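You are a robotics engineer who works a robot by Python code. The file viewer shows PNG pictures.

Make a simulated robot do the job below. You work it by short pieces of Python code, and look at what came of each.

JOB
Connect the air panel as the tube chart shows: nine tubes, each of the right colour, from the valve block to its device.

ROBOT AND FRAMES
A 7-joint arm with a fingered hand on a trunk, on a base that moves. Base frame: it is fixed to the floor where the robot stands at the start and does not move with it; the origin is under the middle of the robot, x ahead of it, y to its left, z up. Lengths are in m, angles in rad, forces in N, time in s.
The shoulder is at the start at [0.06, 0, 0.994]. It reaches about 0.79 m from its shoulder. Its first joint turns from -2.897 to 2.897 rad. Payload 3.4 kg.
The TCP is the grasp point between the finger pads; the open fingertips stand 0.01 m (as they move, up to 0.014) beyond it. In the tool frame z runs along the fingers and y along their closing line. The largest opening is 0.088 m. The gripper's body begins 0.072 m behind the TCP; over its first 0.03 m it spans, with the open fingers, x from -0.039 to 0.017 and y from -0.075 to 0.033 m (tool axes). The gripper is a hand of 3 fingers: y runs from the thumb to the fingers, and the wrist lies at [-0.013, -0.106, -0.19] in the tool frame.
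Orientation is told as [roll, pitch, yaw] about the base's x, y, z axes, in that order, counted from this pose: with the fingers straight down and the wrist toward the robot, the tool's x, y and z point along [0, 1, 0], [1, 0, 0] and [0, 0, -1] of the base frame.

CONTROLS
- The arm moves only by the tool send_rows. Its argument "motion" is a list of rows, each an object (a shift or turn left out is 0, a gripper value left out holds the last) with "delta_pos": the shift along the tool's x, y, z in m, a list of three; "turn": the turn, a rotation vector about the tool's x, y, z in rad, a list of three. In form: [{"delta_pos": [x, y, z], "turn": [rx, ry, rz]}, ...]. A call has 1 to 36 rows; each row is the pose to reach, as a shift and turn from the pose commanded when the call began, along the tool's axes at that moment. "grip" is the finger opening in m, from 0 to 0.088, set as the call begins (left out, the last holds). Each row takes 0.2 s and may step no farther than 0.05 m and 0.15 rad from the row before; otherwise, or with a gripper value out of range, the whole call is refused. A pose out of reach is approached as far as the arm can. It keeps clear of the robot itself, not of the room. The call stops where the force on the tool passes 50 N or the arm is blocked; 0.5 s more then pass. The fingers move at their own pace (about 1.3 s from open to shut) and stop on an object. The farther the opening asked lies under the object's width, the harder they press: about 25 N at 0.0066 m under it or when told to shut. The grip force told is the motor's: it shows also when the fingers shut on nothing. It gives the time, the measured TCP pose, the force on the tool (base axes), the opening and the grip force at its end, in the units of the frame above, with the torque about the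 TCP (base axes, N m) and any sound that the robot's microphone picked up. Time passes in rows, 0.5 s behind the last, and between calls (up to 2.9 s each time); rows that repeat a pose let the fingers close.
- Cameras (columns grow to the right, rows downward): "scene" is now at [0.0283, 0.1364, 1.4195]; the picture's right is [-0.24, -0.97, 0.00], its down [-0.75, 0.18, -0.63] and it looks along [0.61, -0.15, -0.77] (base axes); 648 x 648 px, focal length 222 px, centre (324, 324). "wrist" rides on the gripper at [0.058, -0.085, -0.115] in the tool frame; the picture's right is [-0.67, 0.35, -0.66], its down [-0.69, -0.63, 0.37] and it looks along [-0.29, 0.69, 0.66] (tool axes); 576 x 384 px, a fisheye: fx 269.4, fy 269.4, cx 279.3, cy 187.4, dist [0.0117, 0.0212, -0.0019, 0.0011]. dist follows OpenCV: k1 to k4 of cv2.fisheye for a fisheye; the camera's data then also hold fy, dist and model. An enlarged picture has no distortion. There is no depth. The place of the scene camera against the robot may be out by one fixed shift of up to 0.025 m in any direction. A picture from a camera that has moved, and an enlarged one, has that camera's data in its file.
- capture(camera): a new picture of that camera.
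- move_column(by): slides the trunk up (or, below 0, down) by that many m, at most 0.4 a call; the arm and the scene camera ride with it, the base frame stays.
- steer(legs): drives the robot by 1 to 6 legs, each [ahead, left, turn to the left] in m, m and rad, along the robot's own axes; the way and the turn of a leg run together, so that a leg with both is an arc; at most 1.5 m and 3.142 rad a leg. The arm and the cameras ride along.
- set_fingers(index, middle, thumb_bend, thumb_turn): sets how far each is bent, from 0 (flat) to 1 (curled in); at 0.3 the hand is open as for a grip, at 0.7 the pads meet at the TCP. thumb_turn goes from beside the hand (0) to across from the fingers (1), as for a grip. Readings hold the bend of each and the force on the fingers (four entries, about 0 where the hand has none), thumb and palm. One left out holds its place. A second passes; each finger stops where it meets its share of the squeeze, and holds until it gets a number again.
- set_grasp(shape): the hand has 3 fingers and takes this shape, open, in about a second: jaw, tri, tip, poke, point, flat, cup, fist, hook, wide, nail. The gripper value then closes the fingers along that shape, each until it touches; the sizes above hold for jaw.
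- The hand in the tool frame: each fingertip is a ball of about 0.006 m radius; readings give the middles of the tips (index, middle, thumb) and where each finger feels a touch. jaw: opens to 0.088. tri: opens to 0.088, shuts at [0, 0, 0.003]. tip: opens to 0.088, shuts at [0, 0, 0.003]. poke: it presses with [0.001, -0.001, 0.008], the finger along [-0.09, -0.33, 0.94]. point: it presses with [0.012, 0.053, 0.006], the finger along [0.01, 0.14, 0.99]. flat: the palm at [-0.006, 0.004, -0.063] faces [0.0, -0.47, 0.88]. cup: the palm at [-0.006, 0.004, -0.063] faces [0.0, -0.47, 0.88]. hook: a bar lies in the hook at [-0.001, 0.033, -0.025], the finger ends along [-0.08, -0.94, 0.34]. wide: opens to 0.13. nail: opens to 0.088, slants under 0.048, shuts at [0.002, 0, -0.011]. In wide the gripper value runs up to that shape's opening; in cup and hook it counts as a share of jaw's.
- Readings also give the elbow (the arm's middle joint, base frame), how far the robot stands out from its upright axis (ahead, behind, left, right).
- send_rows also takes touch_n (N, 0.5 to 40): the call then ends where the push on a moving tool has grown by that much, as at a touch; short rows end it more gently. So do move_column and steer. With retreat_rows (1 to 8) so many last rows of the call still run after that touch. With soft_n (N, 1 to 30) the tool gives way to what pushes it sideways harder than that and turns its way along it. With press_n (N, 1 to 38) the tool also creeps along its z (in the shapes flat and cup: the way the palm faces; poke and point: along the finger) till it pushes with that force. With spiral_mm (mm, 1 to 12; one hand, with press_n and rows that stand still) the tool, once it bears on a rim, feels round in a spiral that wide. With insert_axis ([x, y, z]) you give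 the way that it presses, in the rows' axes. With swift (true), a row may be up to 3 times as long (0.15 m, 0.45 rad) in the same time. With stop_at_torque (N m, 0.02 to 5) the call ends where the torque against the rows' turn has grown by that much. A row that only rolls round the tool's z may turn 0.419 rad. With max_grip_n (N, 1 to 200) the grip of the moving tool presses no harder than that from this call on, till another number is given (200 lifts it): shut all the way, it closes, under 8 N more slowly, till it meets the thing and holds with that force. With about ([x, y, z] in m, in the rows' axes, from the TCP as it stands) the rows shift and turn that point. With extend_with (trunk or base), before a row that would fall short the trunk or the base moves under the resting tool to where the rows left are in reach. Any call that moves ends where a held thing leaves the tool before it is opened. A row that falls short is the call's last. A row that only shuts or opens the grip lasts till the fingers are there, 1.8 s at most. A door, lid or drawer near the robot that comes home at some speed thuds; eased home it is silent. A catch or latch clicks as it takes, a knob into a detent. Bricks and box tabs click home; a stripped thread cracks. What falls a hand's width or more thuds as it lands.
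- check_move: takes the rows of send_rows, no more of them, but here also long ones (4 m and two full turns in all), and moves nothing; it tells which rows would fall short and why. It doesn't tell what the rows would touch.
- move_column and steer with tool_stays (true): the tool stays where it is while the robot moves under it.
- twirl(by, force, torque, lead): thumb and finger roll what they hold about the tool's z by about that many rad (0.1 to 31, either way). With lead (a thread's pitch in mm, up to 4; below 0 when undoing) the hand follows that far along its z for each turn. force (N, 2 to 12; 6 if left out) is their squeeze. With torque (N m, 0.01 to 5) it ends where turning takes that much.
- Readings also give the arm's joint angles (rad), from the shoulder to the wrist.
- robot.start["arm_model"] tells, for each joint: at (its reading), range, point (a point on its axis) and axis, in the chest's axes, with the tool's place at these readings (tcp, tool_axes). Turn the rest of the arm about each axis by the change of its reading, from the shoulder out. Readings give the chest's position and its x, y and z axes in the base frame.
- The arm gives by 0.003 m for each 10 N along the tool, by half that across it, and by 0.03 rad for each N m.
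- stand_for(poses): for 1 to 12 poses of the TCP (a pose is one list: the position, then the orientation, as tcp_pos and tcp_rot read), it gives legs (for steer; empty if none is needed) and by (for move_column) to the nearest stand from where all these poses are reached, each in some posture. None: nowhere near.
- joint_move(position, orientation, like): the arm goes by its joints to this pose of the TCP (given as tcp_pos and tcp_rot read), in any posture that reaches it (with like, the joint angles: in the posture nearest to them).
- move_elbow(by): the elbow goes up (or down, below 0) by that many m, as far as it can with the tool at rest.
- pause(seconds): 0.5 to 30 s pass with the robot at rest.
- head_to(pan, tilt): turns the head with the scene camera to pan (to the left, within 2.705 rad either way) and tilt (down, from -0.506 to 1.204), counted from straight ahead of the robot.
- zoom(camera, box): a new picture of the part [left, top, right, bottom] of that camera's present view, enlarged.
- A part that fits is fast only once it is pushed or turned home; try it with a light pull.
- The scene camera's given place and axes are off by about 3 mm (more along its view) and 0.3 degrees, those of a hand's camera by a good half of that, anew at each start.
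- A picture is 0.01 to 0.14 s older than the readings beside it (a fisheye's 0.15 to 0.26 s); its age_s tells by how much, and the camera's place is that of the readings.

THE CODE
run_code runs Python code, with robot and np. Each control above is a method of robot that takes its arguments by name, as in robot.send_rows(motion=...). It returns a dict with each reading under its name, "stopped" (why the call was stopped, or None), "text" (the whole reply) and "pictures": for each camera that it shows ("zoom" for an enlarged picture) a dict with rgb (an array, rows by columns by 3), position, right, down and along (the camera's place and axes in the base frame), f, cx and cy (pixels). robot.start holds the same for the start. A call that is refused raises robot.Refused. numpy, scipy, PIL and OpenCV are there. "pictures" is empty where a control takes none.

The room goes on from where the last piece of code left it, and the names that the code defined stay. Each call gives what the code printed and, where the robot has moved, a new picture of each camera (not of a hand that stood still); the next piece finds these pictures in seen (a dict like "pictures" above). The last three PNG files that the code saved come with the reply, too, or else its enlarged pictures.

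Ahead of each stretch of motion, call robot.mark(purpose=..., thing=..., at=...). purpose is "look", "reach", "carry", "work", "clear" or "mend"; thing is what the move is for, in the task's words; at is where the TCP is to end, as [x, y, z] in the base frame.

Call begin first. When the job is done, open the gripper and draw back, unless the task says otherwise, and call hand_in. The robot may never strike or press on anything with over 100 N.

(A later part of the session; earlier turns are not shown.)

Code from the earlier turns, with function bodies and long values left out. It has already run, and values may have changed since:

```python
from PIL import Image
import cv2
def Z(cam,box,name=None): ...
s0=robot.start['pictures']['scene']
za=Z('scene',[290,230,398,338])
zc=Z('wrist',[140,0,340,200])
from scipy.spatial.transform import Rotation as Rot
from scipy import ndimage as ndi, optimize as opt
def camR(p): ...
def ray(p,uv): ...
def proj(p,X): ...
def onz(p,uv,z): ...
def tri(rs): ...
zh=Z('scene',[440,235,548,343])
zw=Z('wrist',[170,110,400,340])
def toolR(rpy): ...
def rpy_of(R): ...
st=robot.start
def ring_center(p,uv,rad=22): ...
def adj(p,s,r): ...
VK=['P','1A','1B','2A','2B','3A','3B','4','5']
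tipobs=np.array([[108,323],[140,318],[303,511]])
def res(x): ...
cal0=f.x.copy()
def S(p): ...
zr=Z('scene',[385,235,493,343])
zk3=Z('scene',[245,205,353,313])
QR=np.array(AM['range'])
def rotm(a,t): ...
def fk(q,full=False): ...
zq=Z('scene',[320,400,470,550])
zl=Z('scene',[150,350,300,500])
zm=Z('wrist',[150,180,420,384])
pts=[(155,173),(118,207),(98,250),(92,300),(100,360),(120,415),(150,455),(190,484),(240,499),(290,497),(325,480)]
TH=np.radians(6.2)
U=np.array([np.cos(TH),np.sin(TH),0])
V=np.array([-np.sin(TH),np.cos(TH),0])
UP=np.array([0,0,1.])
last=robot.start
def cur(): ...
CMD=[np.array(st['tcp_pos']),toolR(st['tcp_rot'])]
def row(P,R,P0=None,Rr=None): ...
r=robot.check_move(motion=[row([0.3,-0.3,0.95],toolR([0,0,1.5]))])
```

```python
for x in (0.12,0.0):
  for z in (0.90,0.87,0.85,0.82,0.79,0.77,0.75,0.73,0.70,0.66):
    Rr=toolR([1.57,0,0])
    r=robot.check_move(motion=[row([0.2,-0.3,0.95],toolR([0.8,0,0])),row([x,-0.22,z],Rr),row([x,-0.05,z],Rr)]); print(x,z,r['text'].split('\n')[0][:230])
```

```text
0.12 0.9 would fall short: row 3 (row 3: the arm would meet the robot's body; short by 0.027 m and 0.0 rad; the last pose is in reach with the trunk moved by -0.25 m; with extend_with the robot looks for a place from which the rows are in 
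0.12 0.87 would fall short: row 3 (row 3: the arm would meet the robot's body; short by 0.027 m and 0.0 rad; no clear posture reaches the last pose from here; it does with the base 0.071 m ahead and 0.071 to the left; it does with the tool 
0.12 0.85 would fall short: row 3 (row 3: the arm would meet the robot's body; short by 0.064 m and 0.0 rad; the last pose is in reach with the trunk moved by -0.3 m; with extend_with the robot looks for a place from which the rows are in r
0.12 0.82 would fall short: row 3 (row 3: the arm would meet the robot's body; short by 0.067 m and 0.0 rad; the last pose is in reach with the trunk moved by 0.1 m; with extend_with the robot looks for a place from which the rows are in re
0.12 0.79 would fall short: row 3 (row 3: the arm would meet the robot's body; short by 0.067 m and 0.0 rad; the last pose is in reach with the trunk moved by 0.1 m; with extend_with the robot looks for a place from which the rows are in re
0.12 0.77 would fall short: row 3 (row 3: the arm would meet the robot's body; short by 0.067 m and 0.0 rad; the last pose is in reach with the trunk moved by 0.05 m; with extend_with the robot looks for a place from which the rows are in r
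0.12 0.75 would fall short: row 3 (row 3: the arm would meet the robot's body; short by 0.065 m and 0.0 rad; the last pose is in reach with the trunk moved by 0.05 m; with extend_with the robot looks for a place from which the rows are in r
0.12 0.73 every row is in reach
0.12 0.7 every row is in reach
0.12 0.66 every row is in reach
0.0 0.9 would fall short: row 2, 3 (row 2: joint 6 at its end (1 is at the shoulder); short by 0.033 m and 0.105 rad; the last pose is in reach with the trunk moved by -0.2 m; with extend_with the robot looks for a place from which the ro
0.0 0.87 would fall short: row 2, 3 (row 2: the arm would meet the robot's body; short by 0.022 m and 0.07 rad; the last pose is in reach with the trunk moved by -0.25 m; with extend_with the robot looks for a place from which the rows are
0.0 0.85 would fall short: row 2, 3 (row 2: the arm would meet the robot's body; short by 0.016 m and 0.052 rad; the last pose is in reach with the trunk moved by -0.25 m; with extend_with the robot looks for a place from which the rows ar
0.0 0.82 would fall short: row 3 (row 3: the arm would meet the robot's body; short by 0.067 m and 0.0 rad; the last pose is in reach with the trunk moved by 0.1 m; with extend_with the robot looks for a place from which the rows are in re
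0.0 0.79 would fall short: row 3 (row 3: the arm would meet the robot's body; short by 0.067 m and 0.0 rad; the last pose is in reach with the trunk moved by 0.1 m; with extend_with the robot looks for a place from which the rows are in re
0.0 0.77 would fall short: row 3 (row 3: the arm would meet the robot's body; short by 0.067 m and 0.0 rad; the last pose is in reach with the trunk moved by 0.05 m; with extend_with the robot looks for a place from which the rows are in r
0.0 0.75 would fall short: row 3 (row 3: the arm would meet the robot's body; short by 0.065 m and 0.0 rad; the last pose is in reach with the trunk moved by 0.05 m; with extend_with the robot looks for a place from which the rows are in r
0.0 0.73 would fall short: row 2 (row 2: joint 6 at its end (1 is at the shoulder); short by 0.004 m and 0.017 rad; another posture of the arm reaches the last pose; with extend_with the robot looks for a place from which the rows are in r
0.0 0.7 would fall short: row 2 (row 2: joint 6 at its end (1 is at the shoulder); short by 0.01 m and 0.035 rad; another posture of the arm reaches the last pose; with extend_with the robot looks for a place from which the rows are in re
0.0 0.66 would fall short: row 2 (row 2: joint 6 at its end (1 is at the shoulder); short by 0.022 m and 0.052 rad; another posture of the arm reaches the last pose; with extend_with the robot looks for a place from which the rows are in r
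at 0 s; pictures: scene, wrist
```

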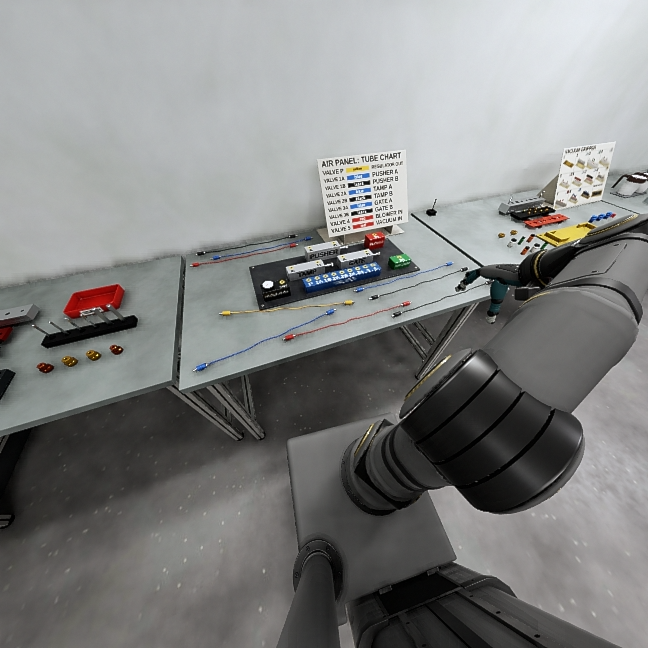

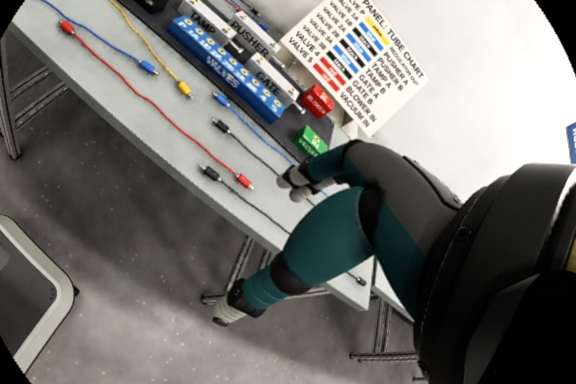

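```python
import time
U0=0.411
def W(u,v,z): return (u+U0)*U+v*V+z*UP
def UV(X): X=np.array(X); return np.array([X[:3]@U-U0,X[:3]@V,X[2]])
def hd(deg): return np.cos(np.radians(deg))*U+np.sin(np.radians(deg))*V
def frame(a,y,phi):
    # tool frame with plug axis a, closing line y; plug axis in tool = (-sin phi,0,cos phi)
    a=a/np.linalg.norm(a); y=y-a*(y@a); y/=np.linalg.norm(y); n=np.cross(y,a)
    c,s=np.cos(phi),np.sin(phi)
    z=c*a+s*n; x=-s*a+c*n
    return np.c_[x,y,z]
PHI=np.radians(55)
def Rpick(tipdeg,phi=PHI,pitch=0):
    a=hd(tipdeg); y=np.cross(UP,a); R=frame(a,y,phi)
    return rotm(a,-pitch)@R if pitch else R
def Rins(hdeg,phi=PHI):
    h=hd(hdeg); return frame(-UP,np.cross(h,UP),phi)
print(Rpick(-90),Rins(90),Rpick(-90,pitch=0.2))
def ik(P,R,q0,stand,it=60,qn=None):
    # stand=(x,y,heading,chest z)
    Rb=rotm(UP,stand[2]); Pb=Rb.T@(np.array(P)-np.array([stand[0],stand[1],stand[3]])); Rt=Rb.T@R
    q=np.array(q0,float)
    for i in range(it):
        p,Rq,pts,axs=fk(q,True)
        e=np.r_[Pb-p,0.25*Rot.from_matrix(Rt@Rq.T).as_rotvec()]
        if np.linalg.norm(e)<1e-4: break
        J=np.r_[np.cross(axs,p-pts).T,0.25*axs.T]
        m=np.minimum(q-QR[:,0],QR[:,1]-q); w=np.clip(m/0.4,0.03,1)
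        Jw=J*w
        dq=w*(Jw.T@np.linalg.solve(Jw@Jw.T+1e-4*np.eye(6),e))
        q=np.clip(q+dq*min(1,0.3/np.abs(dq).max()),QR[:,0],QR[:,1])
    return q,np.linalg.norm(e)
def interp(P0,Ra,P1,Rb,n):
    rv=Rot.from_matrix(Rb@Ra.T).as_rotvec()
    return [(P0+(P1-P0)*t,Rot.from_rotvec(rv*t).as_matrix()@Ra) for t in np.linspace(0,1,n+1)[1:]]
def simpath(wps,q,stand,n=12):
    p,R=fk(q); Rb=rotm(UP,stand[2]); p=Rb@p+np.array([stand[0],stand[1],stand[3]]); R=Rb@R
    for P1,R1 in wps:
        em=0
        for a,b in interp(p,R,P1,R1,n): q,e=ik(a,b,q,stand); em=max(em,e)
        p,R=P1,R1
        print(UV(P1),'q',np.round(q,2),'err %.4f'%em,'elbow',np.round(UV(Rb@fk(q,True)[2][3]+np.array([stand[0],stand[1],stand[3]])),2))
    return q
def mkstand(us,v,z=0.994): X=W(us-0.06,v,0); return (X[0],X[1],TH,z)
for sd in (mkstand(-0.18,0.12),mkstand(-0.19,0.08)):
  print(sd)
  for mid in (0,180):
    simpath([(W(0.14,-0.16,0.95),Rpick(-93)),(W(0.14,-0.16,0.855),Rpick(-93)),(W(0.275,-0.054,0.94),Rins(90)),(W(0.275,-0.054,0.9),Rins(90)),(W(0.24,0.1,1.05),Rpick(mid)),(W(0.242,0.266,0.855),Rpick(82)),(W(0.24,0.2,0.98),Rpick(mid)),(W(0.29,0.05,0.9),Rins(20))],np.array(st['joint angles']),sd); print()
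```

```text
[[-0.0885  0.9942  0.0619]
 [ 0.8144  0.108  -0.5702]
 [-0.5736  0.     -0.8192]] [[-0.0619  0.9942 -0.0885]
 [ 0.5702  0.108   0.8144]
 [ 0.8192  0.     -0.5736]] [[-0.2018  0.9743 -0.0998]
 [ 0.8021  0.1058 -0.5878]
 [-0.5621 -0.1987 -0.8028]]
(np.float64(0.15703989215454317), np.float64(0.13776600550240775), np.float64(0.10821041362364843), 0.994)
[ 0.14 -0.16  0.95] q [ 0.96 -0.12  0.27  2.28  0.1   0.12 -0.93] err 0.0001 elbow [-0.17  0.12  1.26]
[ 0.14  -0.16   0.855] q [ 1.27  0.16  0.6   2.37  0.36 -0.24 -1.26] err 0.0001 elbow [-0.14  0.06  1.25]
[ 0.275 -0.054  0.94 ] q [ 1.29  0.89  0.81  1.37  0.56  1.09 -0.64] err 0.0001 elbow [-0.09 -0.08  1.14]
[ 0.275 -0.054  0.9  ] q [ 1.28  0.97  0.79  1.38  0.55  1.04 -0.71] err 0.0000 elbow [-0.09 -0.09  1.12]
[0.24 0.1  1.05] q [ 1.79  0.48  1.72  1.81  0.31  0.97 -2.06] err 0.0000 elbow [-0.17 -0.    1.23]
[0.242 0.266 0.855] q [ 0.51  1.22  1.15  1.17 -0.25  1.61 -2.77] err 0.0000 elbow [0.05 0.03 1.07]
[0.24 0.2  0.98] q [ 1.59  0.43  1.71  2.06  0.39  0.6  -2.04] err 0.0000 elbow [-0.15  0.01  1.23]
[0.29 0.05 0.9 ] q [ 1.42  1.94  1.67  2.37  0.34 -1.49 -0.82] err 0.0001 elbow [-0.11 -0.12  0.9 ]

[ 0.14 -0.16  0.95] q [ 0.96 -0.12  0.27  2.28  0.1   0.12 -0.93] err 0.0001 elbow [-0.17  0.12  1.26]
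[ 0.14  -0.16   0.855] q [ 1.27  0.16  0.6   2.37  0.36 -0.24 -1.26] err 0.0001 elbow [-0.14  0.06  1.25]
[ 0.275 -0.054  0.94 ] q [ 1.29  0.89  0.81  1.37  0.56  1.09 -0.64] err 0.0001 elbow [-0.09 -0.08  1.14]
[ 0.275 -0.054  0.9  ] q [ 1.28  0.97  0.79  1.38  0.55  1.04 -0.71] err 0.0000 elbow [-0.09 -0.09  1.12]
[0.24 0.1  1.05] q [-0.65  1.   -1.32  0.8   0.13  2.01  0.88] err 0.0246 elbow [0.02 0.23 1.13]
[0.242 0.266 0.855] q [-0.14  0.89 -0.12  1.17  0.69  1.73  2.98] err 0.0731 elbow [0.04 0.15 1.13]
[0.24 0.2  0.98] q [-0.76  0.99 -0.99  0.84  0.07  2.01  1.24] err 0.0621 elbow [0.01 0.26 1.12]
[0.29 0.05 0.9 ] q [-1.22  2.06 -1.71  2.37  2.5   1.11  0.5 ] err 0.0001 elbow [-0.07  0.33  0.88]

(np.float64(0.15141835674306092), np.float64(0.09691997338645492), np.float64(0.10821041362364843), 0.994)
[ 0.14 -0.16  0.95] q [ 1.17 -0.21  0.59  2.33 -0.06  0.14 -0.64] err 0.0001 elbow [-0.18  0.11  1.25]
[ 0.14  -0.16   0.855] q [ 2.52 -0.23  1.95  2.43 -0.13 -0.23 -0.48] err 0.0001 elbow [-0.11  0.1   1.24]
[ 0.275 -0.054  0.94 ] q [ 2.86 -1.29  1.65  1.64 -0.88 -2.01  2.33] err 0.0355 elbow [0.06 0.12 1.06]
[ 0.275 -0.054  0.9  ] q [ 2.86 -1.4   1.67  1.65 -0.78 -2.01  2.3 ] err 0.0362 elbow [0.07 0.12 1.03]
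[0.24 0.1  1.05] q [ 2.2  -1.07  1.18  1.82 -1.29 -2.    0.6 ] err 0.0259 elbow [-0.03  0.24  1.13]
[0.242 0.266 0.855] q [ 2.56 -1.14  2.24  1.06 -1.83 -2.   -0.24] err 0.0001 elbow [0.03 0.19 1.08]
[0.24 0.2  0.98] q [ 1.96 -1.47  1.15  2.03 -0.94 -1.98  0.79] err 0.0001 elbow [-0.06  0.31  1.04]
[0.29 0.05 0.9 ] q [ 1.77 -1.23  1.64  2.34 -0.67 -0.53  3.  ] err 0.0001 elbow [-0.11  0.31  1.08]

[ 0.14 -0.16  0.95] q [ 1.17 -0.21  0.59  2.33 -0.06  0.14 -0.64] err 0.0001 elbow [-0.18  0.11  1.25]
[ 0.14  -0.16   0.855] q [ 2.52 -0.23  1.95  2.43 -0.13 -0.23 -0.48] err 0.0001 elbow [-0.11  0.1   1.24]
[ 0.275 -0.054  0.94 ] q [ 2.86 -1.29  1.65  1.64 -0.88 -2.01  2.33] err 0.0355 elbow [0.06 0.12 1.06]
[ 0.275 -0.054  0.9  ] q [ 2.86 -1.4   1.67  1.65 -0.78 -2.01  2.3 ] err 0.0362 elbow [0.07 0.12 1.03]
[0.24 0.1  1.05] q [ 2.44 -1.47  0.77  1.15 -2.29 -2.01  3.  ] err 0.1517 elbow [0.02 0.23 1.05]
[0.242 0.266 0.855] q [ 2.33 -1.47  1.52  2.29 -2.04 -2.01  3.  ] err 0.5263 elbow [0.01 0.24 1.02]
[0.24 0.2  0.98] q [ 2.21 -1.47  0.91  1.23 -2.3  -2.01  3.  ] err 0.5190 elbow [-0.01  0.27  1.04]
[0.29 0.05 0.9 ] q [ 1.77 -1.23  1.64  2.34 -0.67 -0.53  3.  ] err 0.2188 elbow [-0.11  0.31  1.08]
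at 0 s; pictures: none, as the robot has not moved
```

```python
def Rpick(tipdeg,phi=PHI,pitch=0):
    a=hd(tipdeg); y=np.cross(UP,a); R=frame(a,y,phi)
    return rotm(a,pitch)@R if pitch else R
def upd(r,show=True):
    global last
    last=r
    if show:
        print('t %.1f'%r['time'],'stop:',r['stopped'],'| uvz',UV(r['tcp_pos']),'rot',np.array(r['tcp_rot']),'F',r['contact_force'],'T',r['wrist_torque'],'w',r['gripper_width'],'gf',r['grasp_force'])
        known={'stopped','text','time','tcp_pos','tcp_rot','contact_force','wrist_torque','gripper_width','grasp_force','shape','bend','finger forces','fingertips','joint angles','elbow','trunk travel left (down, up)','robot x, y, heading','stands out','chest position','chest axes','head pan, tilt','pictures'}
        ex={k:v for k,v in r.items() if k not in known}
        print('   q',np.round(r['joint angles'],2),'elb',np.round(UV(r['elbow']),2),ex if ex else '')
    return r
def drive_to(us,v,head=TH,**kw):
    x,y,h=last['robot x, y, heading']; X=W(us,v,0)-0.0606*np.array([np.cos(head),np.sin(head),0])
    d=rotm(UP,-(h+head)/2)@(X-np.array([x,y,0]))
    r=upd(robot.steer(legs=[[float(d[0]),float(d[1]),float(head-h)]],**kw)); print('base',r['robot x, y, heading'],UV(r['chest position']))
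    CMD[:]=cur(); return r
robot.mark(purpose='reach',thing='yellow tube',at=[0.463,-0.10,1.09])
r=drive_to(-0.185,0.12); print(r['text'])
```

```text
t 1.9 stop: None | uvz [ 0.0303 -0.1536  1.0927] rot [ 0.    -0.002  0.108] F [-0.3, 0.3, -0.5] T [0.01, 0.01, 0.0] w 0.0878 gf 0.0
   q [ 0.89 -0.16 -0.27  1.75  0.56  1.3  -1.25] elb [-0.2   0.12  1.26] 
base [0.1489, 0.1362, 0.108] [-0.2473  0.1178  0.9932]
time: 1.9
tcp_pos: [0.4553, -0.105, 1.0927]
tcp_rot: [0.0, -0.002, 0.108]
contact_force: [-0.3, 0.3, -0.5]
wrist_torque: [0.01, 0.01, 0.0]
gripper_width: 0.0878
grasp_force: 0.0
shape: jaw
bend: [0.3, 0.3, 0.3, 0.97]
finger forces: [0.0, 0.0, 0.0, 0.0, 0.0, 0.1]
fingertips: [[0.0049, 0.049, 0.0017], [-0.0088, 0.05, 0.0028], [0.0008, -0.0498, 0.0014]]
joint angles: [0.888, -0.157, -0.267, 1.749, 0.565, 1.3, -1.246]
elbow: [0.1999, 0.141, 1.2557]
trunk travel left (down, up): [-0.467, 0.123]
robot x, y, heading: [0.1489, 0.1362, 0.108]
stands out: [0.342, 0.265, 0.257, 0.329]
chest position: [0.15, 0.1348, 0.9932]
chest axes: [[0.9942, 0.1079, 0.0007], [-0.1079, 0.9942, -0.0003], [-0.0007, 0.0002, 1.0]]
head pan, tilt: [-0.241, 0.887]
at 2 s; pictures: scene, wrist
```

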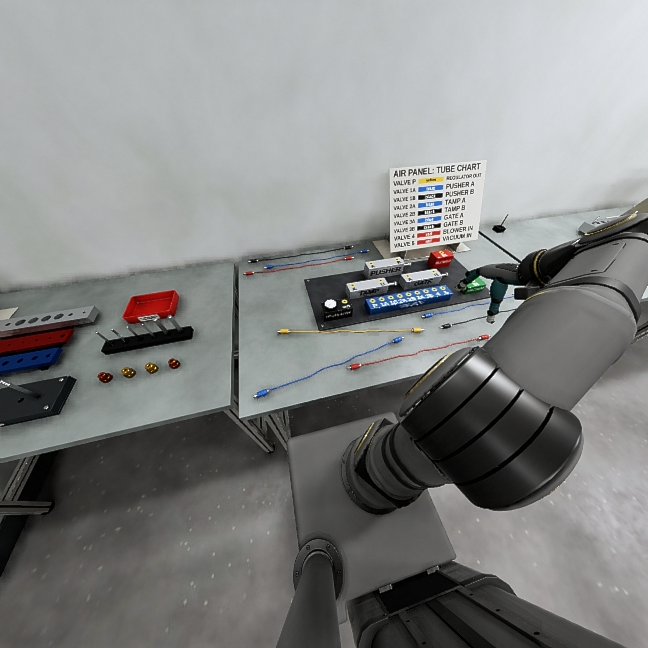

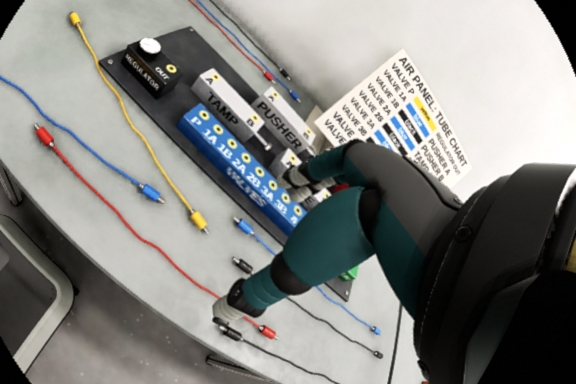

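```python
PORT={k:v.copy() for k,v in res.P.items()}
PORT['tA']=PORT['tB']+0.11*V
PORT['reg']=onz(S(zk3),(222,462),0.886); PORT['vac']=onz(S(zr),(86,132),0.886)
print(UV(PORT['reg']),UV(PORT['vac']))
CAL={'scene':np.zeros(6),'wrist':np.zeros(6)}
Rc=camR(s0); CAL['scene']=np.r_[cal0[:3],Rc.T@cal0[3:6]]
def tag(p,cam):
    p=dict(p); p['cam']=cam; p['head']=last['robot x, y, heading'][2]; p['pid']=(cam,tuple(np.round(p['position'],4)),tuple(np.round(p['along'],4))); p['tcp']=cur(); p['tips']=np.array(last['fingertips']); return p
def C(p,cal=None,dn=None):
    cal=(cal or CAL)[p['cam']]; Rc=camR(p)
    s=rotm(UP,p['head'])@cal[:3] if p['cam']=='scene' else Rc@cal[:3]
    r=Rc@cal[3:]
    if dn is not None: s=s+dn[:3]; r=r+dn[3:]
    return adj(p,s,r)
def Zt(cam,box): return tag(Z(cam,box),cam)
def cap(cam): return tag(robot.capture(camera=cam)['pictures'][cam],cam)
def zoom_at(cam,X,half=None,base=None):
    b=base or cap(cam); uv=proj(C(b),X); h=half or (54 if cam=='scene' else 48)
    Wd,H=(648,648) if cam=='scene' else (576,384)
    cx=np.clip(uv[0],h,Wd-h);cy=np.clip(uv[1],h,H-h)
    return Zt(cam,[round(cx)-h,round(cy)-h,round(cx)+h,round(cy)+h])
OBS=[]
def slim(p): return {k:v for k,v in p.items() if k!='rgb'}
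def ring_pts(X,r,n=24): t=np.linspace(0,2*np.pi,n,endpoint=False); return X+r*np.c_[np.cos(t),np.sin(t),0*t]
def find_ring(p,X,R=0.0075):
    q=C(p); uv=proj(q,X); H,Wd=p['rgb'].shape[:2]
    if (X-q['position'])@q['along']<0.02: return None
    pr=proj(q,ring_pts(X,R)); rad=np.linalg.norm(pr-uv,axis=1).max()
    if pr.min()<3 or pr[:,0].max()>Wd-3 or pr[:,1].max()>H-3: return None
    c,e=ring_center(p,uv,int(rad*1.9))
    if e is None: return None
    ep=cv2.fitEllipse(pr.astype(np.float32))
    ok=abs(e[1][0]/ep[1][0]-1)<0.22 and abs(e[1][1]/ep[1][1]-1)<0.15
    off=np.array(ep[0])-uv
    return c-off,ok,e[1][1]/ep[1][1],e[1][0]/ep[1][0],c-off-uv
def add_rings(p,keys=None,verbose=True):
    for k in (keys or PORT):
        o=find_ring(p,PORT[k])
        if o is None: continue
        if verbose: print(p['cam'],k,o[1],np.round(o[2:4],2),np.round(o[4],1))
        if o[1]: OBS.append((slim(p),k,o[0]))
keep=last; last=robot.start
olds=[tag(za,'scene'),tag(zk3,'scene'),tag(zr,'scene'),tag(zc,'wrist')]; zh_t=tag(zh,'scene'); zw_t=tag(zw,'wrist')
last=keep
for p in olds: add_rings(p)
bs=cap('scene');bw=cap('wrist')
news=[zoom_at('scene',W(0.35,-0.05,0.89),base=bs),zoom_at('scene',W(0.35,-0.3,0.89),base=bs),zoom_at('wrist',W(0.3,-0.03,0.89),64,bw),zoom_at('wrist',W(0.36,-0.18,0.89),64,bw)]
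for p in news: add_rings(p)
```

```text
[0.2987 0.0443 0.886 ] [ 0.2859 -0.4576  0.886 ]
scene P True [1.12 1.07] [ 0. -0.]
scene 1A True [1.12 1.08] [ 0. -0.]
scene 1B True [1.13 1.09] [ 0.  -0.1]
scene 2A True [1.11 1.06] [-0. -0.]
scene 2B True [1.12 1.06] [ 0.  -0.1]
scene 3A True [1.12 1.06] [ 0.  -0.1]
scene 3B True [1.11 1.06] [ 0.  -0.1]
scene 4 True [1.13 1.02] [-0.  0.]
scene 5 True [1.11 1.05] [ 0.  -0.2]
scene tB False [1.18 1.14] [-0.   0.1]
scene pA False [1.17 1.16] [-0.   0.2]
scene pB False [1.19 1.13] [-0.1  0.2]
scene gA False [1.18 1.14] [ 0.  -0.1]
scene gB False [1.17 1.13] [-0. -0.]
scene bl False [1.15 1.12] [ 0.  -0.1]
scene P True [1.12 1.07] [ 0. -0.]
scene 1A True [1.12 1.08] [ 0. -0.]
scene 1B True [1.14 1.08] [-0. -0.]
scene 2A True [1.11 1.08] [ 0.1 -0. ]
scene 2B True [1.12 1.06] [ 0. -0.]
scene 3A True [1.12 1.07] [ 0.  -0.1]
scene tB False [1.17 1.14] [-0.   0.1]
scene pA False [1.17 1.16] [0.  0.2]
scene pB False [1.19 1.13] [-0.1  0.2]
scene gA False [1.18 1.14] [ 0.  -0.1]
scene tA False [1.19 1.16] [-0.5  0.2]
scene reg False [1.23 1.19] [1.  0.5]
scene vac False [1.17 1.09] [1. 1.]
wrist P True [1.11 1.03] [ 1.7 -2. ]
wrist 1A True [1.09 1.05] [ 1.6 -2. ]
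wrist 1B True [1.1  1.04] [ 1.6 -1.9]
wrist 2A True [1.1  1.03] [ 1.5 -1.9]
wrist 2B True [1.09 1.04] [ 1.5 -1.8]
wrist 3A True [1.07 1.02] [ 1.4 -1.8]
wrist 3B True [1.1  1.01] [ 1.4 -1.8]
wrist 4 True [1.06 1.02] [ 1.4 -1.8]
wrist 5 True [1.07 1.  ] [ 1.2 -1.7]
wrist tB False [1.19 1.23] [ 1.6 -1.9]
wrist pA False [1.16 1.26] [ 1.6 -1.9]
wrist pB False [1.16 1.22] [ 1.5 -1.8]
wrist gA False [1.18 1.21] [ 1.3 -1.7]
wrist gB True [1.13 1.2 ] [ 1.3 -1.7]
wrist bl False [1.08 1.27] [ 1.2 -1.5]
wrist tA False [1.17 1.24] [ 1.5 -2.2]
wrist vac True [1.08 1.04] [ 0.4 -2.2]
scene P True [1.13 1.1 ] [ 0.1 -2.8]
scene 1A True [1.13 1.1 ] [ 0.  -2.9]
scene 1B True [1.14 1.1 ] [-0.  -2.8]
scene 2A True [1.13 1.08] [-0.  -2.8]
scene 2B True [1.13 1.08] [-0.1 -2.9]
scene tB False [1.18 1.16] [ 0.1 -2.2]
scene pA False [1.19 1.13] [ 0.2 -2. ]
scene pB False [1.18 1.16] [-0.1 -2. ]
scene gA False [1.18 1.14] [-0.  -2.3]
scene tA False [1.19 1.16] [-0.4 -2.2]
scene reg False [1.21 1.2 ] [7.  0.8]
scene 1A True [1.13 1.1 ] [ 0.  -2.9]
scene 1B True [1.14 1.1 ] [-0.  -2.8]
scene 2A True [1.13 1.08] [-0.  -2.8]
scene 2B True [1.13 1.08] [-0.1 -2.9]
scene 3A True [1.13 1.07] [-0.  -2.9]
scene 3B True [1.13 1.07] [-0.5 -2.9]
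scene 4 True [1.13 1.05] [-0.6 -3.1]
scene 5 True [1.13 1.05] [-0.5 -3.1]
scene tB False [1.19 1.15] [ 0.1 -2.2]
scene pB False [1.18 1.16] [-0.1 -2. ]
scene gA False [1.18 1.14] [-0.1 -2.3]
scene gB False [1.17 1.13] [-0.4 -2.6]
scene bl False [1.17 1.13] [ 0.3 -2.3]
scene vac False [0.6  0.62] [10.5  3.3]
wrist P False [1.17 1.14] [ 0.6 -5.3]
wrist 1A False [1.16 1.14] [ 0.5 -5.2]
wrist 1B False [1.17 1.13] [ 0.5 -5.1]
wrist tB False [1.21 1.21] [ 0.4 -4.6]
wrist tA False [1.21 1.22] [-0.2 -5.5]
wrist reg False [1.27 1.26] [-14.1 -15.6]
wrist 1A False [1.16 1.14] [ 0.3 -6.5]
wrist 1B False [1.17 1.14] [ 0.2 -6.6]
wrist 2A False [1.16 1.13] [ 0.2 -6.8]
wrist 2B False [1.16 1.13] [ 0.2 -6.7]
wrist 3A False [1.16 1.13] [ 0.3 -6.9]
wrist 3B True [1.15 1.12] [ 0.2 -7. ]
wrist tB False [1.2  1.21] [ 0.1 -6. ]
wrist pA False [1.2  1.21] [ 0.2 -6.1]
wrist pB False [1.19 1.21] [ 0.5 -5.8]
wrist gA False [1.2  1.21] [ 0.2 -6.2]
wrist gB True [0.85 1.2 ] [ -1.6 -10.2]
at 2 s; pictures: 056_zoom.png, 057_zoom.png, 058_zoom.png
```

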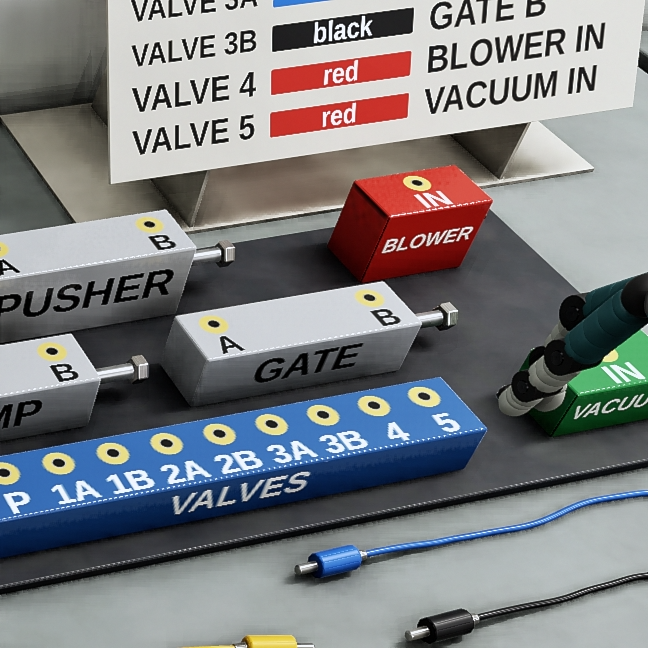

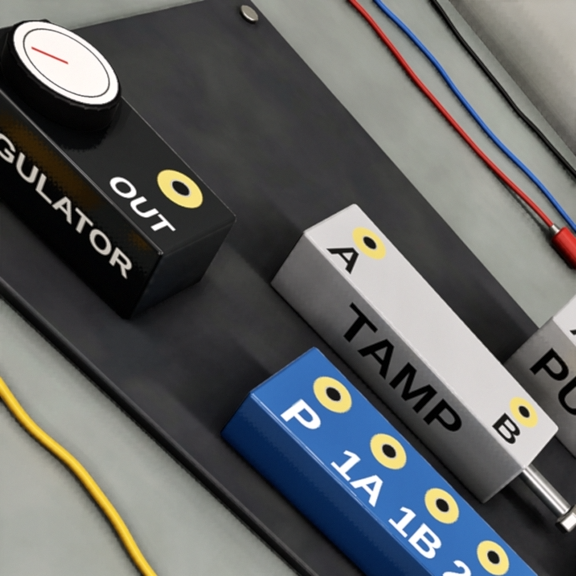

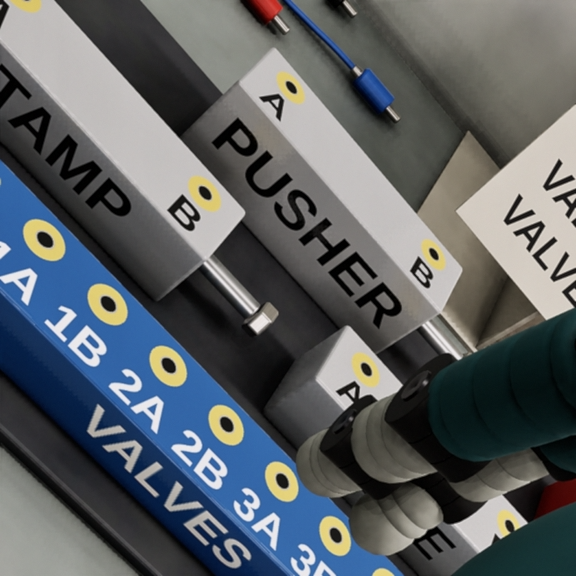

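```python
find_ring.__defaults__=(0.0087,)
OBS.clear()
PORT['reg'][2]=0.896; PORT['reg']=onz(S(zk3),(222,462),0.896)
for p in olds+news: add_rings(p,verbose=False)
OBS[:]=[o for o in OBS if not (o[1]=='gB' and o[0]['pid']==news[3]['pid'])]
TIPOBS=[(slim(zh_t),i,tipobs[i],3.0) for i in range(3)]+[(slim(zw_t),i,np.array(uv),4.0) for i,uv in enumerate([(283,172),(310,200),(141,474)])]
EXTRA=[]  # extra residual functions
DN={}
def BA(verbose=True):
    keys=list(PORT); pids=sorted({o[0]['pid'] for o in OBS}|{o[0]['pid'] for o in TIPOBS})
    nk=len(keys)
    def unpack(x):
        cal={'scene':x[:6],'wrist':x[6:12]}; P={k:x[12+3*i:15+3*i] for i,k in enumerate(keys)}
        dn={pid:x[12+3*nk+6*i:18+3*nk+6*i] for i,pid in enumerate(pids)}
        return cal,P,dn
    def rs(x):
        cal,P,dn=unpack(x); o=[cal['scene'][:3]/0.015,cal['scene'][3:]/0.004,cal['wrist'][:3]/0.0015,cal['wrist'][3:]/0.0025]
        for pid in pids: o+= [dn[pid][:3]/0.0007,dn[pid][3:]/0.0012]
        cache={}
        for p,k,uv in OBS:
            key=(p['pid'],p['cx'],p['cy'],p['f'])
            if key not in cache: cache[key]=C(p,cal,dn[p['pid']])
            o.append((proj(cache[key],P[k])-uv)/0.4)
        for p,i,uv,s in TIPOBS:
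            X=p['tcp'][0]+p['tcp'][1]@p['tips'][i]; o.append((proj(C(p,cal,dn[p['pid']] if p['cam']=='scene' else None),X)-uv)/s)
        Xv=np.array([P[k] for k in VK]); o.append((Xv[:,2]-Xv[:,2].mean())/0.0001); o.append(np.diff(Xv[:,:2],2,axis=0).ravel()/0.0001)
        o.append(np.array([P['tA'][2]-P['tB'][2],P['gA'][2]-P['gB'][2],P['pA'][2]-P['pB'][2]])/0.0001)
        for k in keys: o.append((P[k]-PORT[k])/0.05)
        for fn in EXTRA: o.append(np.atleast_1d(fn(cal,P)))
        return np.concatenate(o)
    x0=np.r_[CAL['scene'],CAL['wrist'],np.concatenate([PORT[k] for k in keys]),np.concatenate([DN.get(p,np.zeros(6)) for p in pids])]
    f=opt.least_squares(rs,x0,x_scale=0.001,loss='soft_l1',f_scale=2,max_nfev=15)
    cal,P,dn=unpack(f.x); CAL.update(cal); PORT.update({k:v.copy() for k,v in P.items()}); DN.update(dn)
    sd=np.sqrt(np.diag(np.linalg.inv(f.jac.T@f.jac)))
    print('cost',f.cost,'nobs',len(OBS),CAL,'sd',sd[:12])
    if verbose:
        for i,k in enumerate(keys): print(k,UV(PORT[k]),sd[12+3*i:15+3*i],sum(o[1]==k for o in OBS))
        for p in pids: print(p[0],dn[p])
t0=time.time();BA();print(time.time()-t0)
```

```text
cost 10.277598250502047 nobs 85 {'scene': array([-0.0025, -0.0121,  0.0127,  0.0051, -0.0024,  0.0033]), 'wrist': array([ 0.0005, -0.0005, -0.0011, -0.0017, -0.0007, -0.0003])} sd [0.0016 0.0018 0.0019 0.0025 0.0019 0.002  0.0006 0.0007 0.0012 0.002  0.0019 0.0017]
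P [ 0.2779 -0.0524  0.8853] [0.002  0.0013 0.0018] 5
1A [ 0.2778 -0.0867  0.8853] [0.002  0.0012 0.0018] 7
1B [ 0.2778 -0.121   0.8853] [0.002  0.0012 0.0018] 7
2A [ 0.2778 -0.1553  0.8853] [0.002  0.0012 0.0018] 6
2B [ 0.2778 -0.1896  0.8853] [0.0021 0.0012 0.0018] 6
3A [ 0.2778 -0.2238  0.8853] [0.0021 0.0012 0.0018] 5
3B [ 0.2777 -0.2581  0.8853] [0.0021 0.0012 0.0018] 4
4 [ 0.2777 -0.2923  0.8853] [0.0021 0.0012 0.0018] 3
5 [ 0.2777 -0.3265  0.8853] [0.0022 0.0013 0.0018] 3
tB [ 0.3669 -0.1192  0.8909] [0.0024 0.0013 0.002 ] 7
pA [ 0.4575 -0.1139  0.9059] [0.0029 0.0014 0.0021] 5
pB [ 0.4573 -0.2249  0.9059] [0.0029 0.0014 0.0021] 6
gA [ 0.3665 -0.2297  0.8911] [0.0025 0.0013 0.002 ] 6
gB [ 0.3665 -0.3407  0.8911] [0.0026 0.0014 0.002 ] 3
bl [ 0.4574 -0.4265  0.9057] [0.0033 0.0018 0.0022] 3
tA [ 0.367  -0.0081  0.8909] [0.0024 0.0015 0.002 ] 4
reg [0.288  0.0473 0.8963] [0.0021 0.0015 0.0019] 3
vac [ 0.2848 -0.4559  0.888 ] [0.0029 0.0019 0.0022] 2
scene [ 0.0003 -0.0004  0.     -0.0002 -0.0002 -0.0002]
scene [-0.0004  0.0003 -0.      0.0005 -0.0002  0.0002]
wrist [-0.0006 -0.0001 -0.0001 -0.0005  0.0004  0.0005]
wrist [ 0.0001 -0.0003  0.0002  0.0002  0.0003 -0.0009]
2.66485333442688
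at 2 s; pictures: none, as the robot has not moved
```

```python
def crop(p,X,half,scale):
    uv=proj(C(p),X); x0=int(round(uv[0]-half));y0=int(round(uv[1]-half))
    M=np.array([[scale,0,-x0*scale+(scale-1)/2],[0,scale,-y0*scale+(scale-1)/2]],float)
    q=dict(p); q['rgb']=cv2.warpAffine(p['rgb'],M,(int(2*half*scale),int(2*half*scale)),flags=cv2.INTER_CUBIC)
    q['f']=p['f']*scale;q['cx']=(p['cx']-x0)*scale;q['cy']=(p['cy']-y0)*scale
    if 'fy' in q: q['fy']=p['fy']*scale
    return q
def cropm(p,X,m=0.04,out=600):
    d=np.linalg.norm(proj(C(p),X+m*camR(p)[:,0])-proj(C(p),X)); d=max(int(d),10); return crop(p,X,d,out/(2*d))
def save(ims,name='v.png'):
    ims=[i['rgb'] if isinstance(i,dict) else i for i in ims]; H=max(i.shape[0] for i in ims)
    Image.fromarray(np.hstack([np.pad(i,((0,H-i.shape[0]),(0,4),(0,0))) for i in ims])).save(name)
Xy=np.array([0.5667,-0.1013,0.854])
ps=zoom_at('scene',Xy,base=bs); pw=zoom_at('wrist',Xy,32,bw)
print(pw['f'])
cs,cw=cropm(ps,Xy,0.035),cropm(pw,Xy,0.035); save([cs,cw])
```

```text
2137.6
at 2 s; pictures: v.png
```

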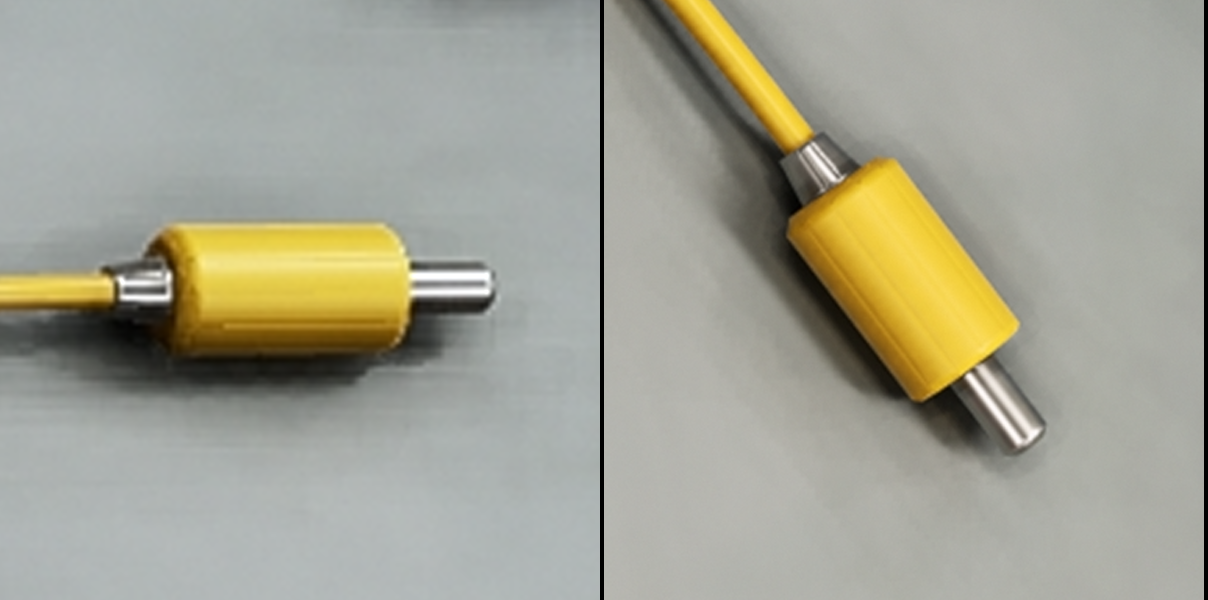

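```python
DIM=dict(r=0.0075,L=0.013,rs=0.003,tip=0.025,fer=0.020)
def parts(D):
    r,L,rs,tip,fer=D['r'],D['L'],D['rs'],D['tip'],D['fer']
    return {'b':[(-L,r-0.0015),(-L+0.0012,r),(L-0.0008,r),(L,r-0.0008)],'s':[(L,rs),(tip-0.0008,rs),(tip,rs-0.0008)],'f':[(-fer,0.003),(-L,0.0042)]}
def basis(a):
    e=np.cross(a,[0,0,1.]) if abs(a[2])<0.7 else np.cross(a,[1.,0,0]); e/=np.linalg.norm(e); return e,np.cross(a,e)
TT=np.linspace(0,2*np.pi,72,endpoint=False)
def part_pts(prof,c,a,e=None):
    if e is None: e1,e2=basis(a)
    else: e1=e-a*(e@a); e1/=np.linalg.norm(e1); e2=np.cross(a,e1)
    return np.concatenate([c+s*a+r*(np.outer(np.cos(TT),e1)+np.outer(np.sin(TT),e2)) for s,r in prof])
def outline(q,c,a,D,step=4):
    out={};e=basis(a)[0]
    for k,prof in parts(D).items():
        uv=proj(q,part_pts(prof,c,a,e)); h=cv2.convexHull(uv.astype(np.float32),returnPoints=False)[:,0]
        poly=uv[h]; cen=poly.mean(0); seg=np.linalg.norm(np.roll(poly,-1,0)-poly,axis=1); cum=np.r_[0,np.cumsum(seg)]
        ts=np.arange(0,cum[-1],step); i=np.searchsorted(cum,ts,side='right')-1; w=(ts-cum[i])/np.maximum(seg[i],1e-9)
        i0=h[i];i1=h[(i+1)%len(h)]; P=uv[i0]*(1-w[:,None])+uv[i1]*w[:,None]; d=uv[i1]-uv[i0]; n=np.c_[d[:,1],-d[:,0]]; n/=np.linalg.norm(n,axis=1)[:,None]+1e-12
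        n*=np.sign(((P-cen)*n).sum(1))[:,None]
        out[k]=dict(poly=poly,P=P,n=n,i0=i0,i1=i1,w=w)
    for k in out:
        m=np.ones(len(out[k]['P']),bool)
        for j in out:
            if j!=k and (k=='b' or j=='b'):
                pl=out[j]['poly'].astype(np.float32); m&=np.array([cv2.pointPolygonTest(pl,(float(x),float(y)),True)<-1.5 for x,y in out[k]['P']])
        out[k]['m']=m
    return out,e
def draw_plug(p,c,a,D=None,col=(255,0,255),img=None):
    img=p['rgb'].copy() if img is None else img
    out,e=outline(C(p),c,a,D or DIM,step=7)
    for k,o in out.items():
        for P in o['P'][o['m']]: cv2.circle(img,(int((P[0]-.5)*16),int((P[1]-.5)*16)),16,col,-1,cv2.LINE_AA,4)
    return img
def occl(p,P,X):
    # True where a finger (model) hides the picture points P near the 3D point X
    if not p.get('fing'): return np.zeros(len(P),bool)
    q=C(p); T,R=p['tcp']; m=np.zeros(len(P),bool); dX=np.linalg.norm(X-q['position'])
    for i,t in enumerate(p['tips']):
        d=np.array([[0.09,0.33,-0.94],[-0.05,0.33,-0.94],[0.0,-0.45,-0.9]][i])
        for s in np.arange(0,0.05,0.003):
            c=T+R@(t+s*d); dc=np.linalg.norm(c-q['position'])
            if dc>dX+0.004: continue
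            rad=(0.0072+0.08*s+(0.001 if i==2 else 0)); uv=proj(q,c); rp=np.linalg.norm(proj(q,c+rad*camR(q)[:,0])-uv)
            m|=np.linalg.norm(P-uv,axis=1)<rp
    return m
def edges(p,c,a,D,wmm):
    q=C(p); ppm=np.linalg.norm(proj(q,c+0.001*camR(q)[:,0])-proj(q,c))
    if '_lab' not in p or p['_lab'].shape!=p['rgb'].shape: p['_lab']=cv2.GaussianBlur(cv2.cvtColor(p['rgb'].astype(np.float32)/255,cv2.COLOR_RGB2Lab),(0,0),max(0.6,ppm*0.12))
    lab=p['_lab']; out,e=outline(q,c,a,D,step=max(1.5,ppm*0.6)); rsl=[]
    w=max(wmm*ppm,2); ts=np.linspace(-w,w,41)
    for k,o in out.items():
        m=o['m']&~occl(p,o['P'],c+a*{'b':0,'s':0.02,'f':-0.016}[k]); P=o['P'][m];n=o['n'][m]
        if len(P)==0: continue
        g=P[:,None]+ts[None,:,None]*n[:,None]-0.5; h=max(0.7,ppm*0.15)
        def smp(g): return np.stack([ndi.map_coordinates(lab[...,ch],[g[...,1],g[...,0]],order=1,mode='nearest') for ch in range(3)],-1)
        d=smp(g+h*n[:,None])-smp(g-h*n[:,None])
        if k=='b' and p.get('col','y')!='k':
            cv={'y':[0.1,1],'b':[0.2,-1],'r':[0.85,0.5]}[p.get('col','y')]; G=np.maximum(-(d[...,1]*cv[0]+d[...,2]*cv[1]),0)
        elif k=='b': G=np.maximum(d[...,0],0)+0.3*np.linalg.norm(d[...,1:],axis=-1)
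        else: G=np.linalg.norm(d,axis=-1)
        Gs=G*np.exp(-0.5*(ts/(0.8*w))**2); j=Gs.argmax(1); gm=G[np.arange(len(j)),j]; ok=(j>0)&(j<40)&(gm>4)
        rsl.append(dict(k=k,i0=o['i0'][m][ok],i1=o['i1'][m][ok],w=o['w'][m][ok],n=n[ok],E=(P+ts[j][:,None]*n)[ok],wt=np.minimum(gm[ok]/15,1)*(1 if k!='f' else 0.5),ppm=ppm,e=e))
    return rsl
def fit_plug(pics,c,a,flat=None,dims=False,ws=(2.5,1.5,1,0.7,0.5),prior=None,shift=False,quiet=False):
    D=dict(DIM); c=np.array(c,float); a=np.array(a,float)/np.linalg.norm(a); c0,a0=c.copy(),a.copy(); dk=list(D)
    sh=np.zeros((len(pics),3))
    for wmm in ws:
        Es=[edges(p,c+sh[i],a,D,wmm) for i,p in enumerate(pics)]; Qs=[C(p) for p in pics]; e1,e2=basis(a)
        def un(x):
            aa=a+x[3]*e1*50+x[4]*e2*50; return c+x[:3],aa/np.linalg.norm(aa),({k:D[k]+x[5+i] for i,k in enumerate(dk)} if dims else D),sh+x[10:].reshape(-1,3)
        def rs(x):
            cc,aa,DD,ss=un(x); o=[]; pr=parts(DD)
            for ip,(q,E) in enumerate(zip(Qs,Es)):
                for g in E:
                    uv=proj(q,part_pts(pr[g['k']],cc+ss[ip],aa,g['e'])); P=uv[g['i0']]*(1-g['w'][:,None])+uv[g['i1']]*g['w'][:,None]
                    o.append(((P-g['E'])*g['n']).sum(1)/g['ppm']/0.3*g['wt'])
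            o=np.concatenate(o); o=np.sign(o)*np.sqrt(np.log1p(o**2)); o=[o]
            if flat is not None: o.append([(cc[2]-flat)/0.00002,aa[2]/0.001])
            sp,sa_=prior or (0.02,1.0)
            o+= [(cc-c0)/sp,(aa-a0)/sa_,x[5:10]/(0.01 if dims else 1e-5)]
            o+= [ss[i]/((0.0003 if p['cam']=='scene' else 0.00005) if shift else 1e-6) for i,p in enumerate(pics)]
            return np.concatenate(o)
        f=opt.least_squares(rs,np.zeros(10+3*len(pics)),x_scale=0.001,diff_step=None,max_nfev=12)
        c,a,D,sh=un(f.x)
    if not quiet: print('fit c',UV(c),'a',np.array([a@U,a@V,a[2]]),'deg %.1f'%np.degrees(np.arctan2(a@V,a@U)),'n',[[ (g['k'],len(g['w'])) for g in E] for E in Es],'cost %.1f'%f.cost,(D if dims else ''),(sh if shift else ''))
    fit_plug.sh=sh; fit_plug.D=D
    return c,a
X1,_=tri([ray(C(cs),(280,290)),ray(C(cw),(300,280))]); X2,_=tri([ray(C(cs),(487,287)),ray(C(cw),(420,438))]); print(UV(X1),UV(X2),_)
c,a=fit_plug([cs,cw],X1,X2-X1,dims=True)
save([draw_plug(p,c,a,fit_plug.D) for p in (cs,cw)])
```

```text
[ 0.1432 -0.1604  0.854 ] [ 0.1369 -0.1826  0.8556] [np.float64(0.00012988933976181206), np.float64(0.00012988933976165477)]
fit c [ 0.1437 -0.1603  0.8535] a [-0.2746 -0.957   0.0937] deg -106.0 n [[('b', 110), ('s', 36), ('f', 13)], [('b', 114), ('s', 40), ('f', 30)]] cost 6.1 {'r': np.float64(0.007352883290078028), 'L': np.float64(0.012994216049471407), 'rs': np.float64(0.0013700012916331896), 'tip': np.float64(0.024240397889215393), 'fer': np.float64(0.019095050837862452)}
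at 2 s; pictures: v.png
```

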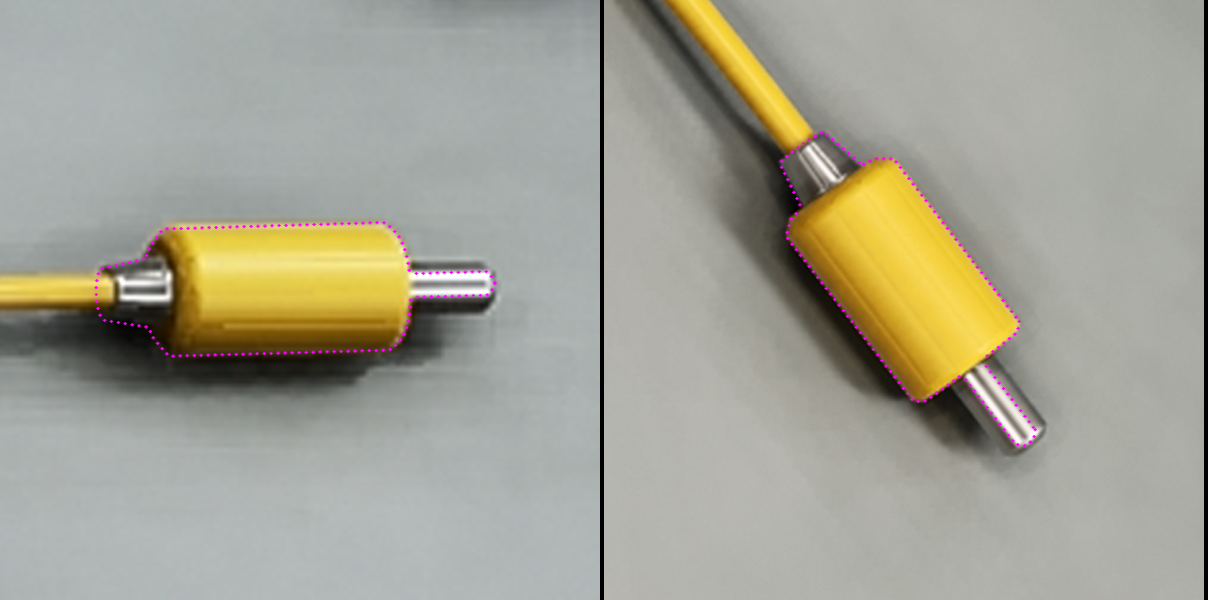

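```python
import inspect
def edges(p,c,a,D,wmm):
    q=C(p); ppm=np.linalg.norm(proj(q,c+0.001*camR(q)[:,0])-proj(q,c))
    if '_lab' not in p or p['_lab'].shape!=p['rgb'].shape: p['_lab']=cv2.GaussianBlur(cv2.cvtColor(p['rgb'].astype(np.float32)/255,cv2.COLOR_RGB2Lab),(0,0),max(0.6,ppm*0.12))
    lab=p['_lab']; out,e=outline(q,c,a,D,step=max(1.5,ppm*0.6)); rsl=[]
    w=max(wmm*ppm,2); ts=np.linspace(-w,w,41)
    for k,o in out.items():
        m=o['m']&~occl(p,o['P'],c+a*{'b':0,'s':0.02,'f':-0.016}[k]); P=o['P'][m];n=o['n'][m]
        if len(P)==0: continue
        g=P[:,None]+ts[None,:,None]*n[:,None]-0.5; h=max(0.7,ppm*0.15)
        def smp(g): return np.stack([ndi.map_coordinates(lab[...,ch],[g[...,1],g[...,0]],order=1,mode='nearest') for ch in range(3)],-1)
        d=smp(g+h*n[:,None])-smp(g-h*n[:,None])
        if k=='b' and p.get('col','y')!='k':
            cv={'y':[0.1,1],'b':[0.2,-1],'r':[0.85,0.5]}[p.get('col','y')]; G=np.maximum(-(d[...,1]*cv[0]+d[...,2]*cv[1]),0)
            G=G+0.6*np.minimum(np.abs(d[...,0]),1.5*G)
        elif k=='b': G=np.maximum(d[...,0],0)+0.3*np.linalg.norm(d[...,1:],axis=-1)
        else: G=np.maximum(d[...,0],0)+0.5*np.linalg.norm(d[...,1:],axis=-1)
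        Gs=G*np.exp(-0.5*(ts/(0.8*w))**2); j=Gs.argmax(1); gm=G[np.arange(len(j)),j]; ok=(j>0)&(j<40)&(gm>4)
        rsl.append(dict(k=k,i0=o['i0'][m][ok],i1=o['i1'][m][ok],w=o['w'][m][ok],n=n[ok],E=(P+ts[j][:,None]*n)[ok],wt=np.minimum(gm[ok]/12,1)*(1 if k!='f' else 0.5),ppm=ppm,e=e))
    return rsl
c,a=fit_plug([cs,cw],c,a,dims=True,ws=(1.5,1,0.7,0.5,0.5),shift=True)
save([draw_plug(p,c+s,a,fit_plug.D) for p,s in zip((cs,cw),fit_plug.sh)])
for p in (cs,cw): fit_plug([p],c,a,flat=0.8535,ws=(1,0.7,0.5))
```

```text
fit c [ 0.1437 -0.1601  0.8535] a [-0.2231 -0.9748 -0.0063] deg -102.9 n [[('b', 107), ('s', 36), ('f', 9)], [('b', 109), ('s', 31), ('f', 19)]] cost 4.1 {'r': np.float64(0.007418561999204553), 'L': np.float64(0.012962613093317414), 'rs': np.float64(0.0029527749105319216), 'tip': np.float64(0.024773901097298545), 'fer': np.float64(0.019160496655011752)} [[-0.0001 -0.0001  0.0001]
 [ 0.      0.     -0.    ]]
fit c [ 0.1436 -0.1601  0.8535] a [-0.2246 -0.9744 -0.0001] deg -103.0 n [[('b', 107), ('s', 37), ('f', 10)]] cost 2.5  
fit c [ 0.1437 -0.1601  0.8535] a [-0.228  -0.9737 -0.    ] deg -103.2 n [[('b', 109), ('s', 33), ('f', 23)]] cost 7.5
at 2 s; pictures: v.png
```

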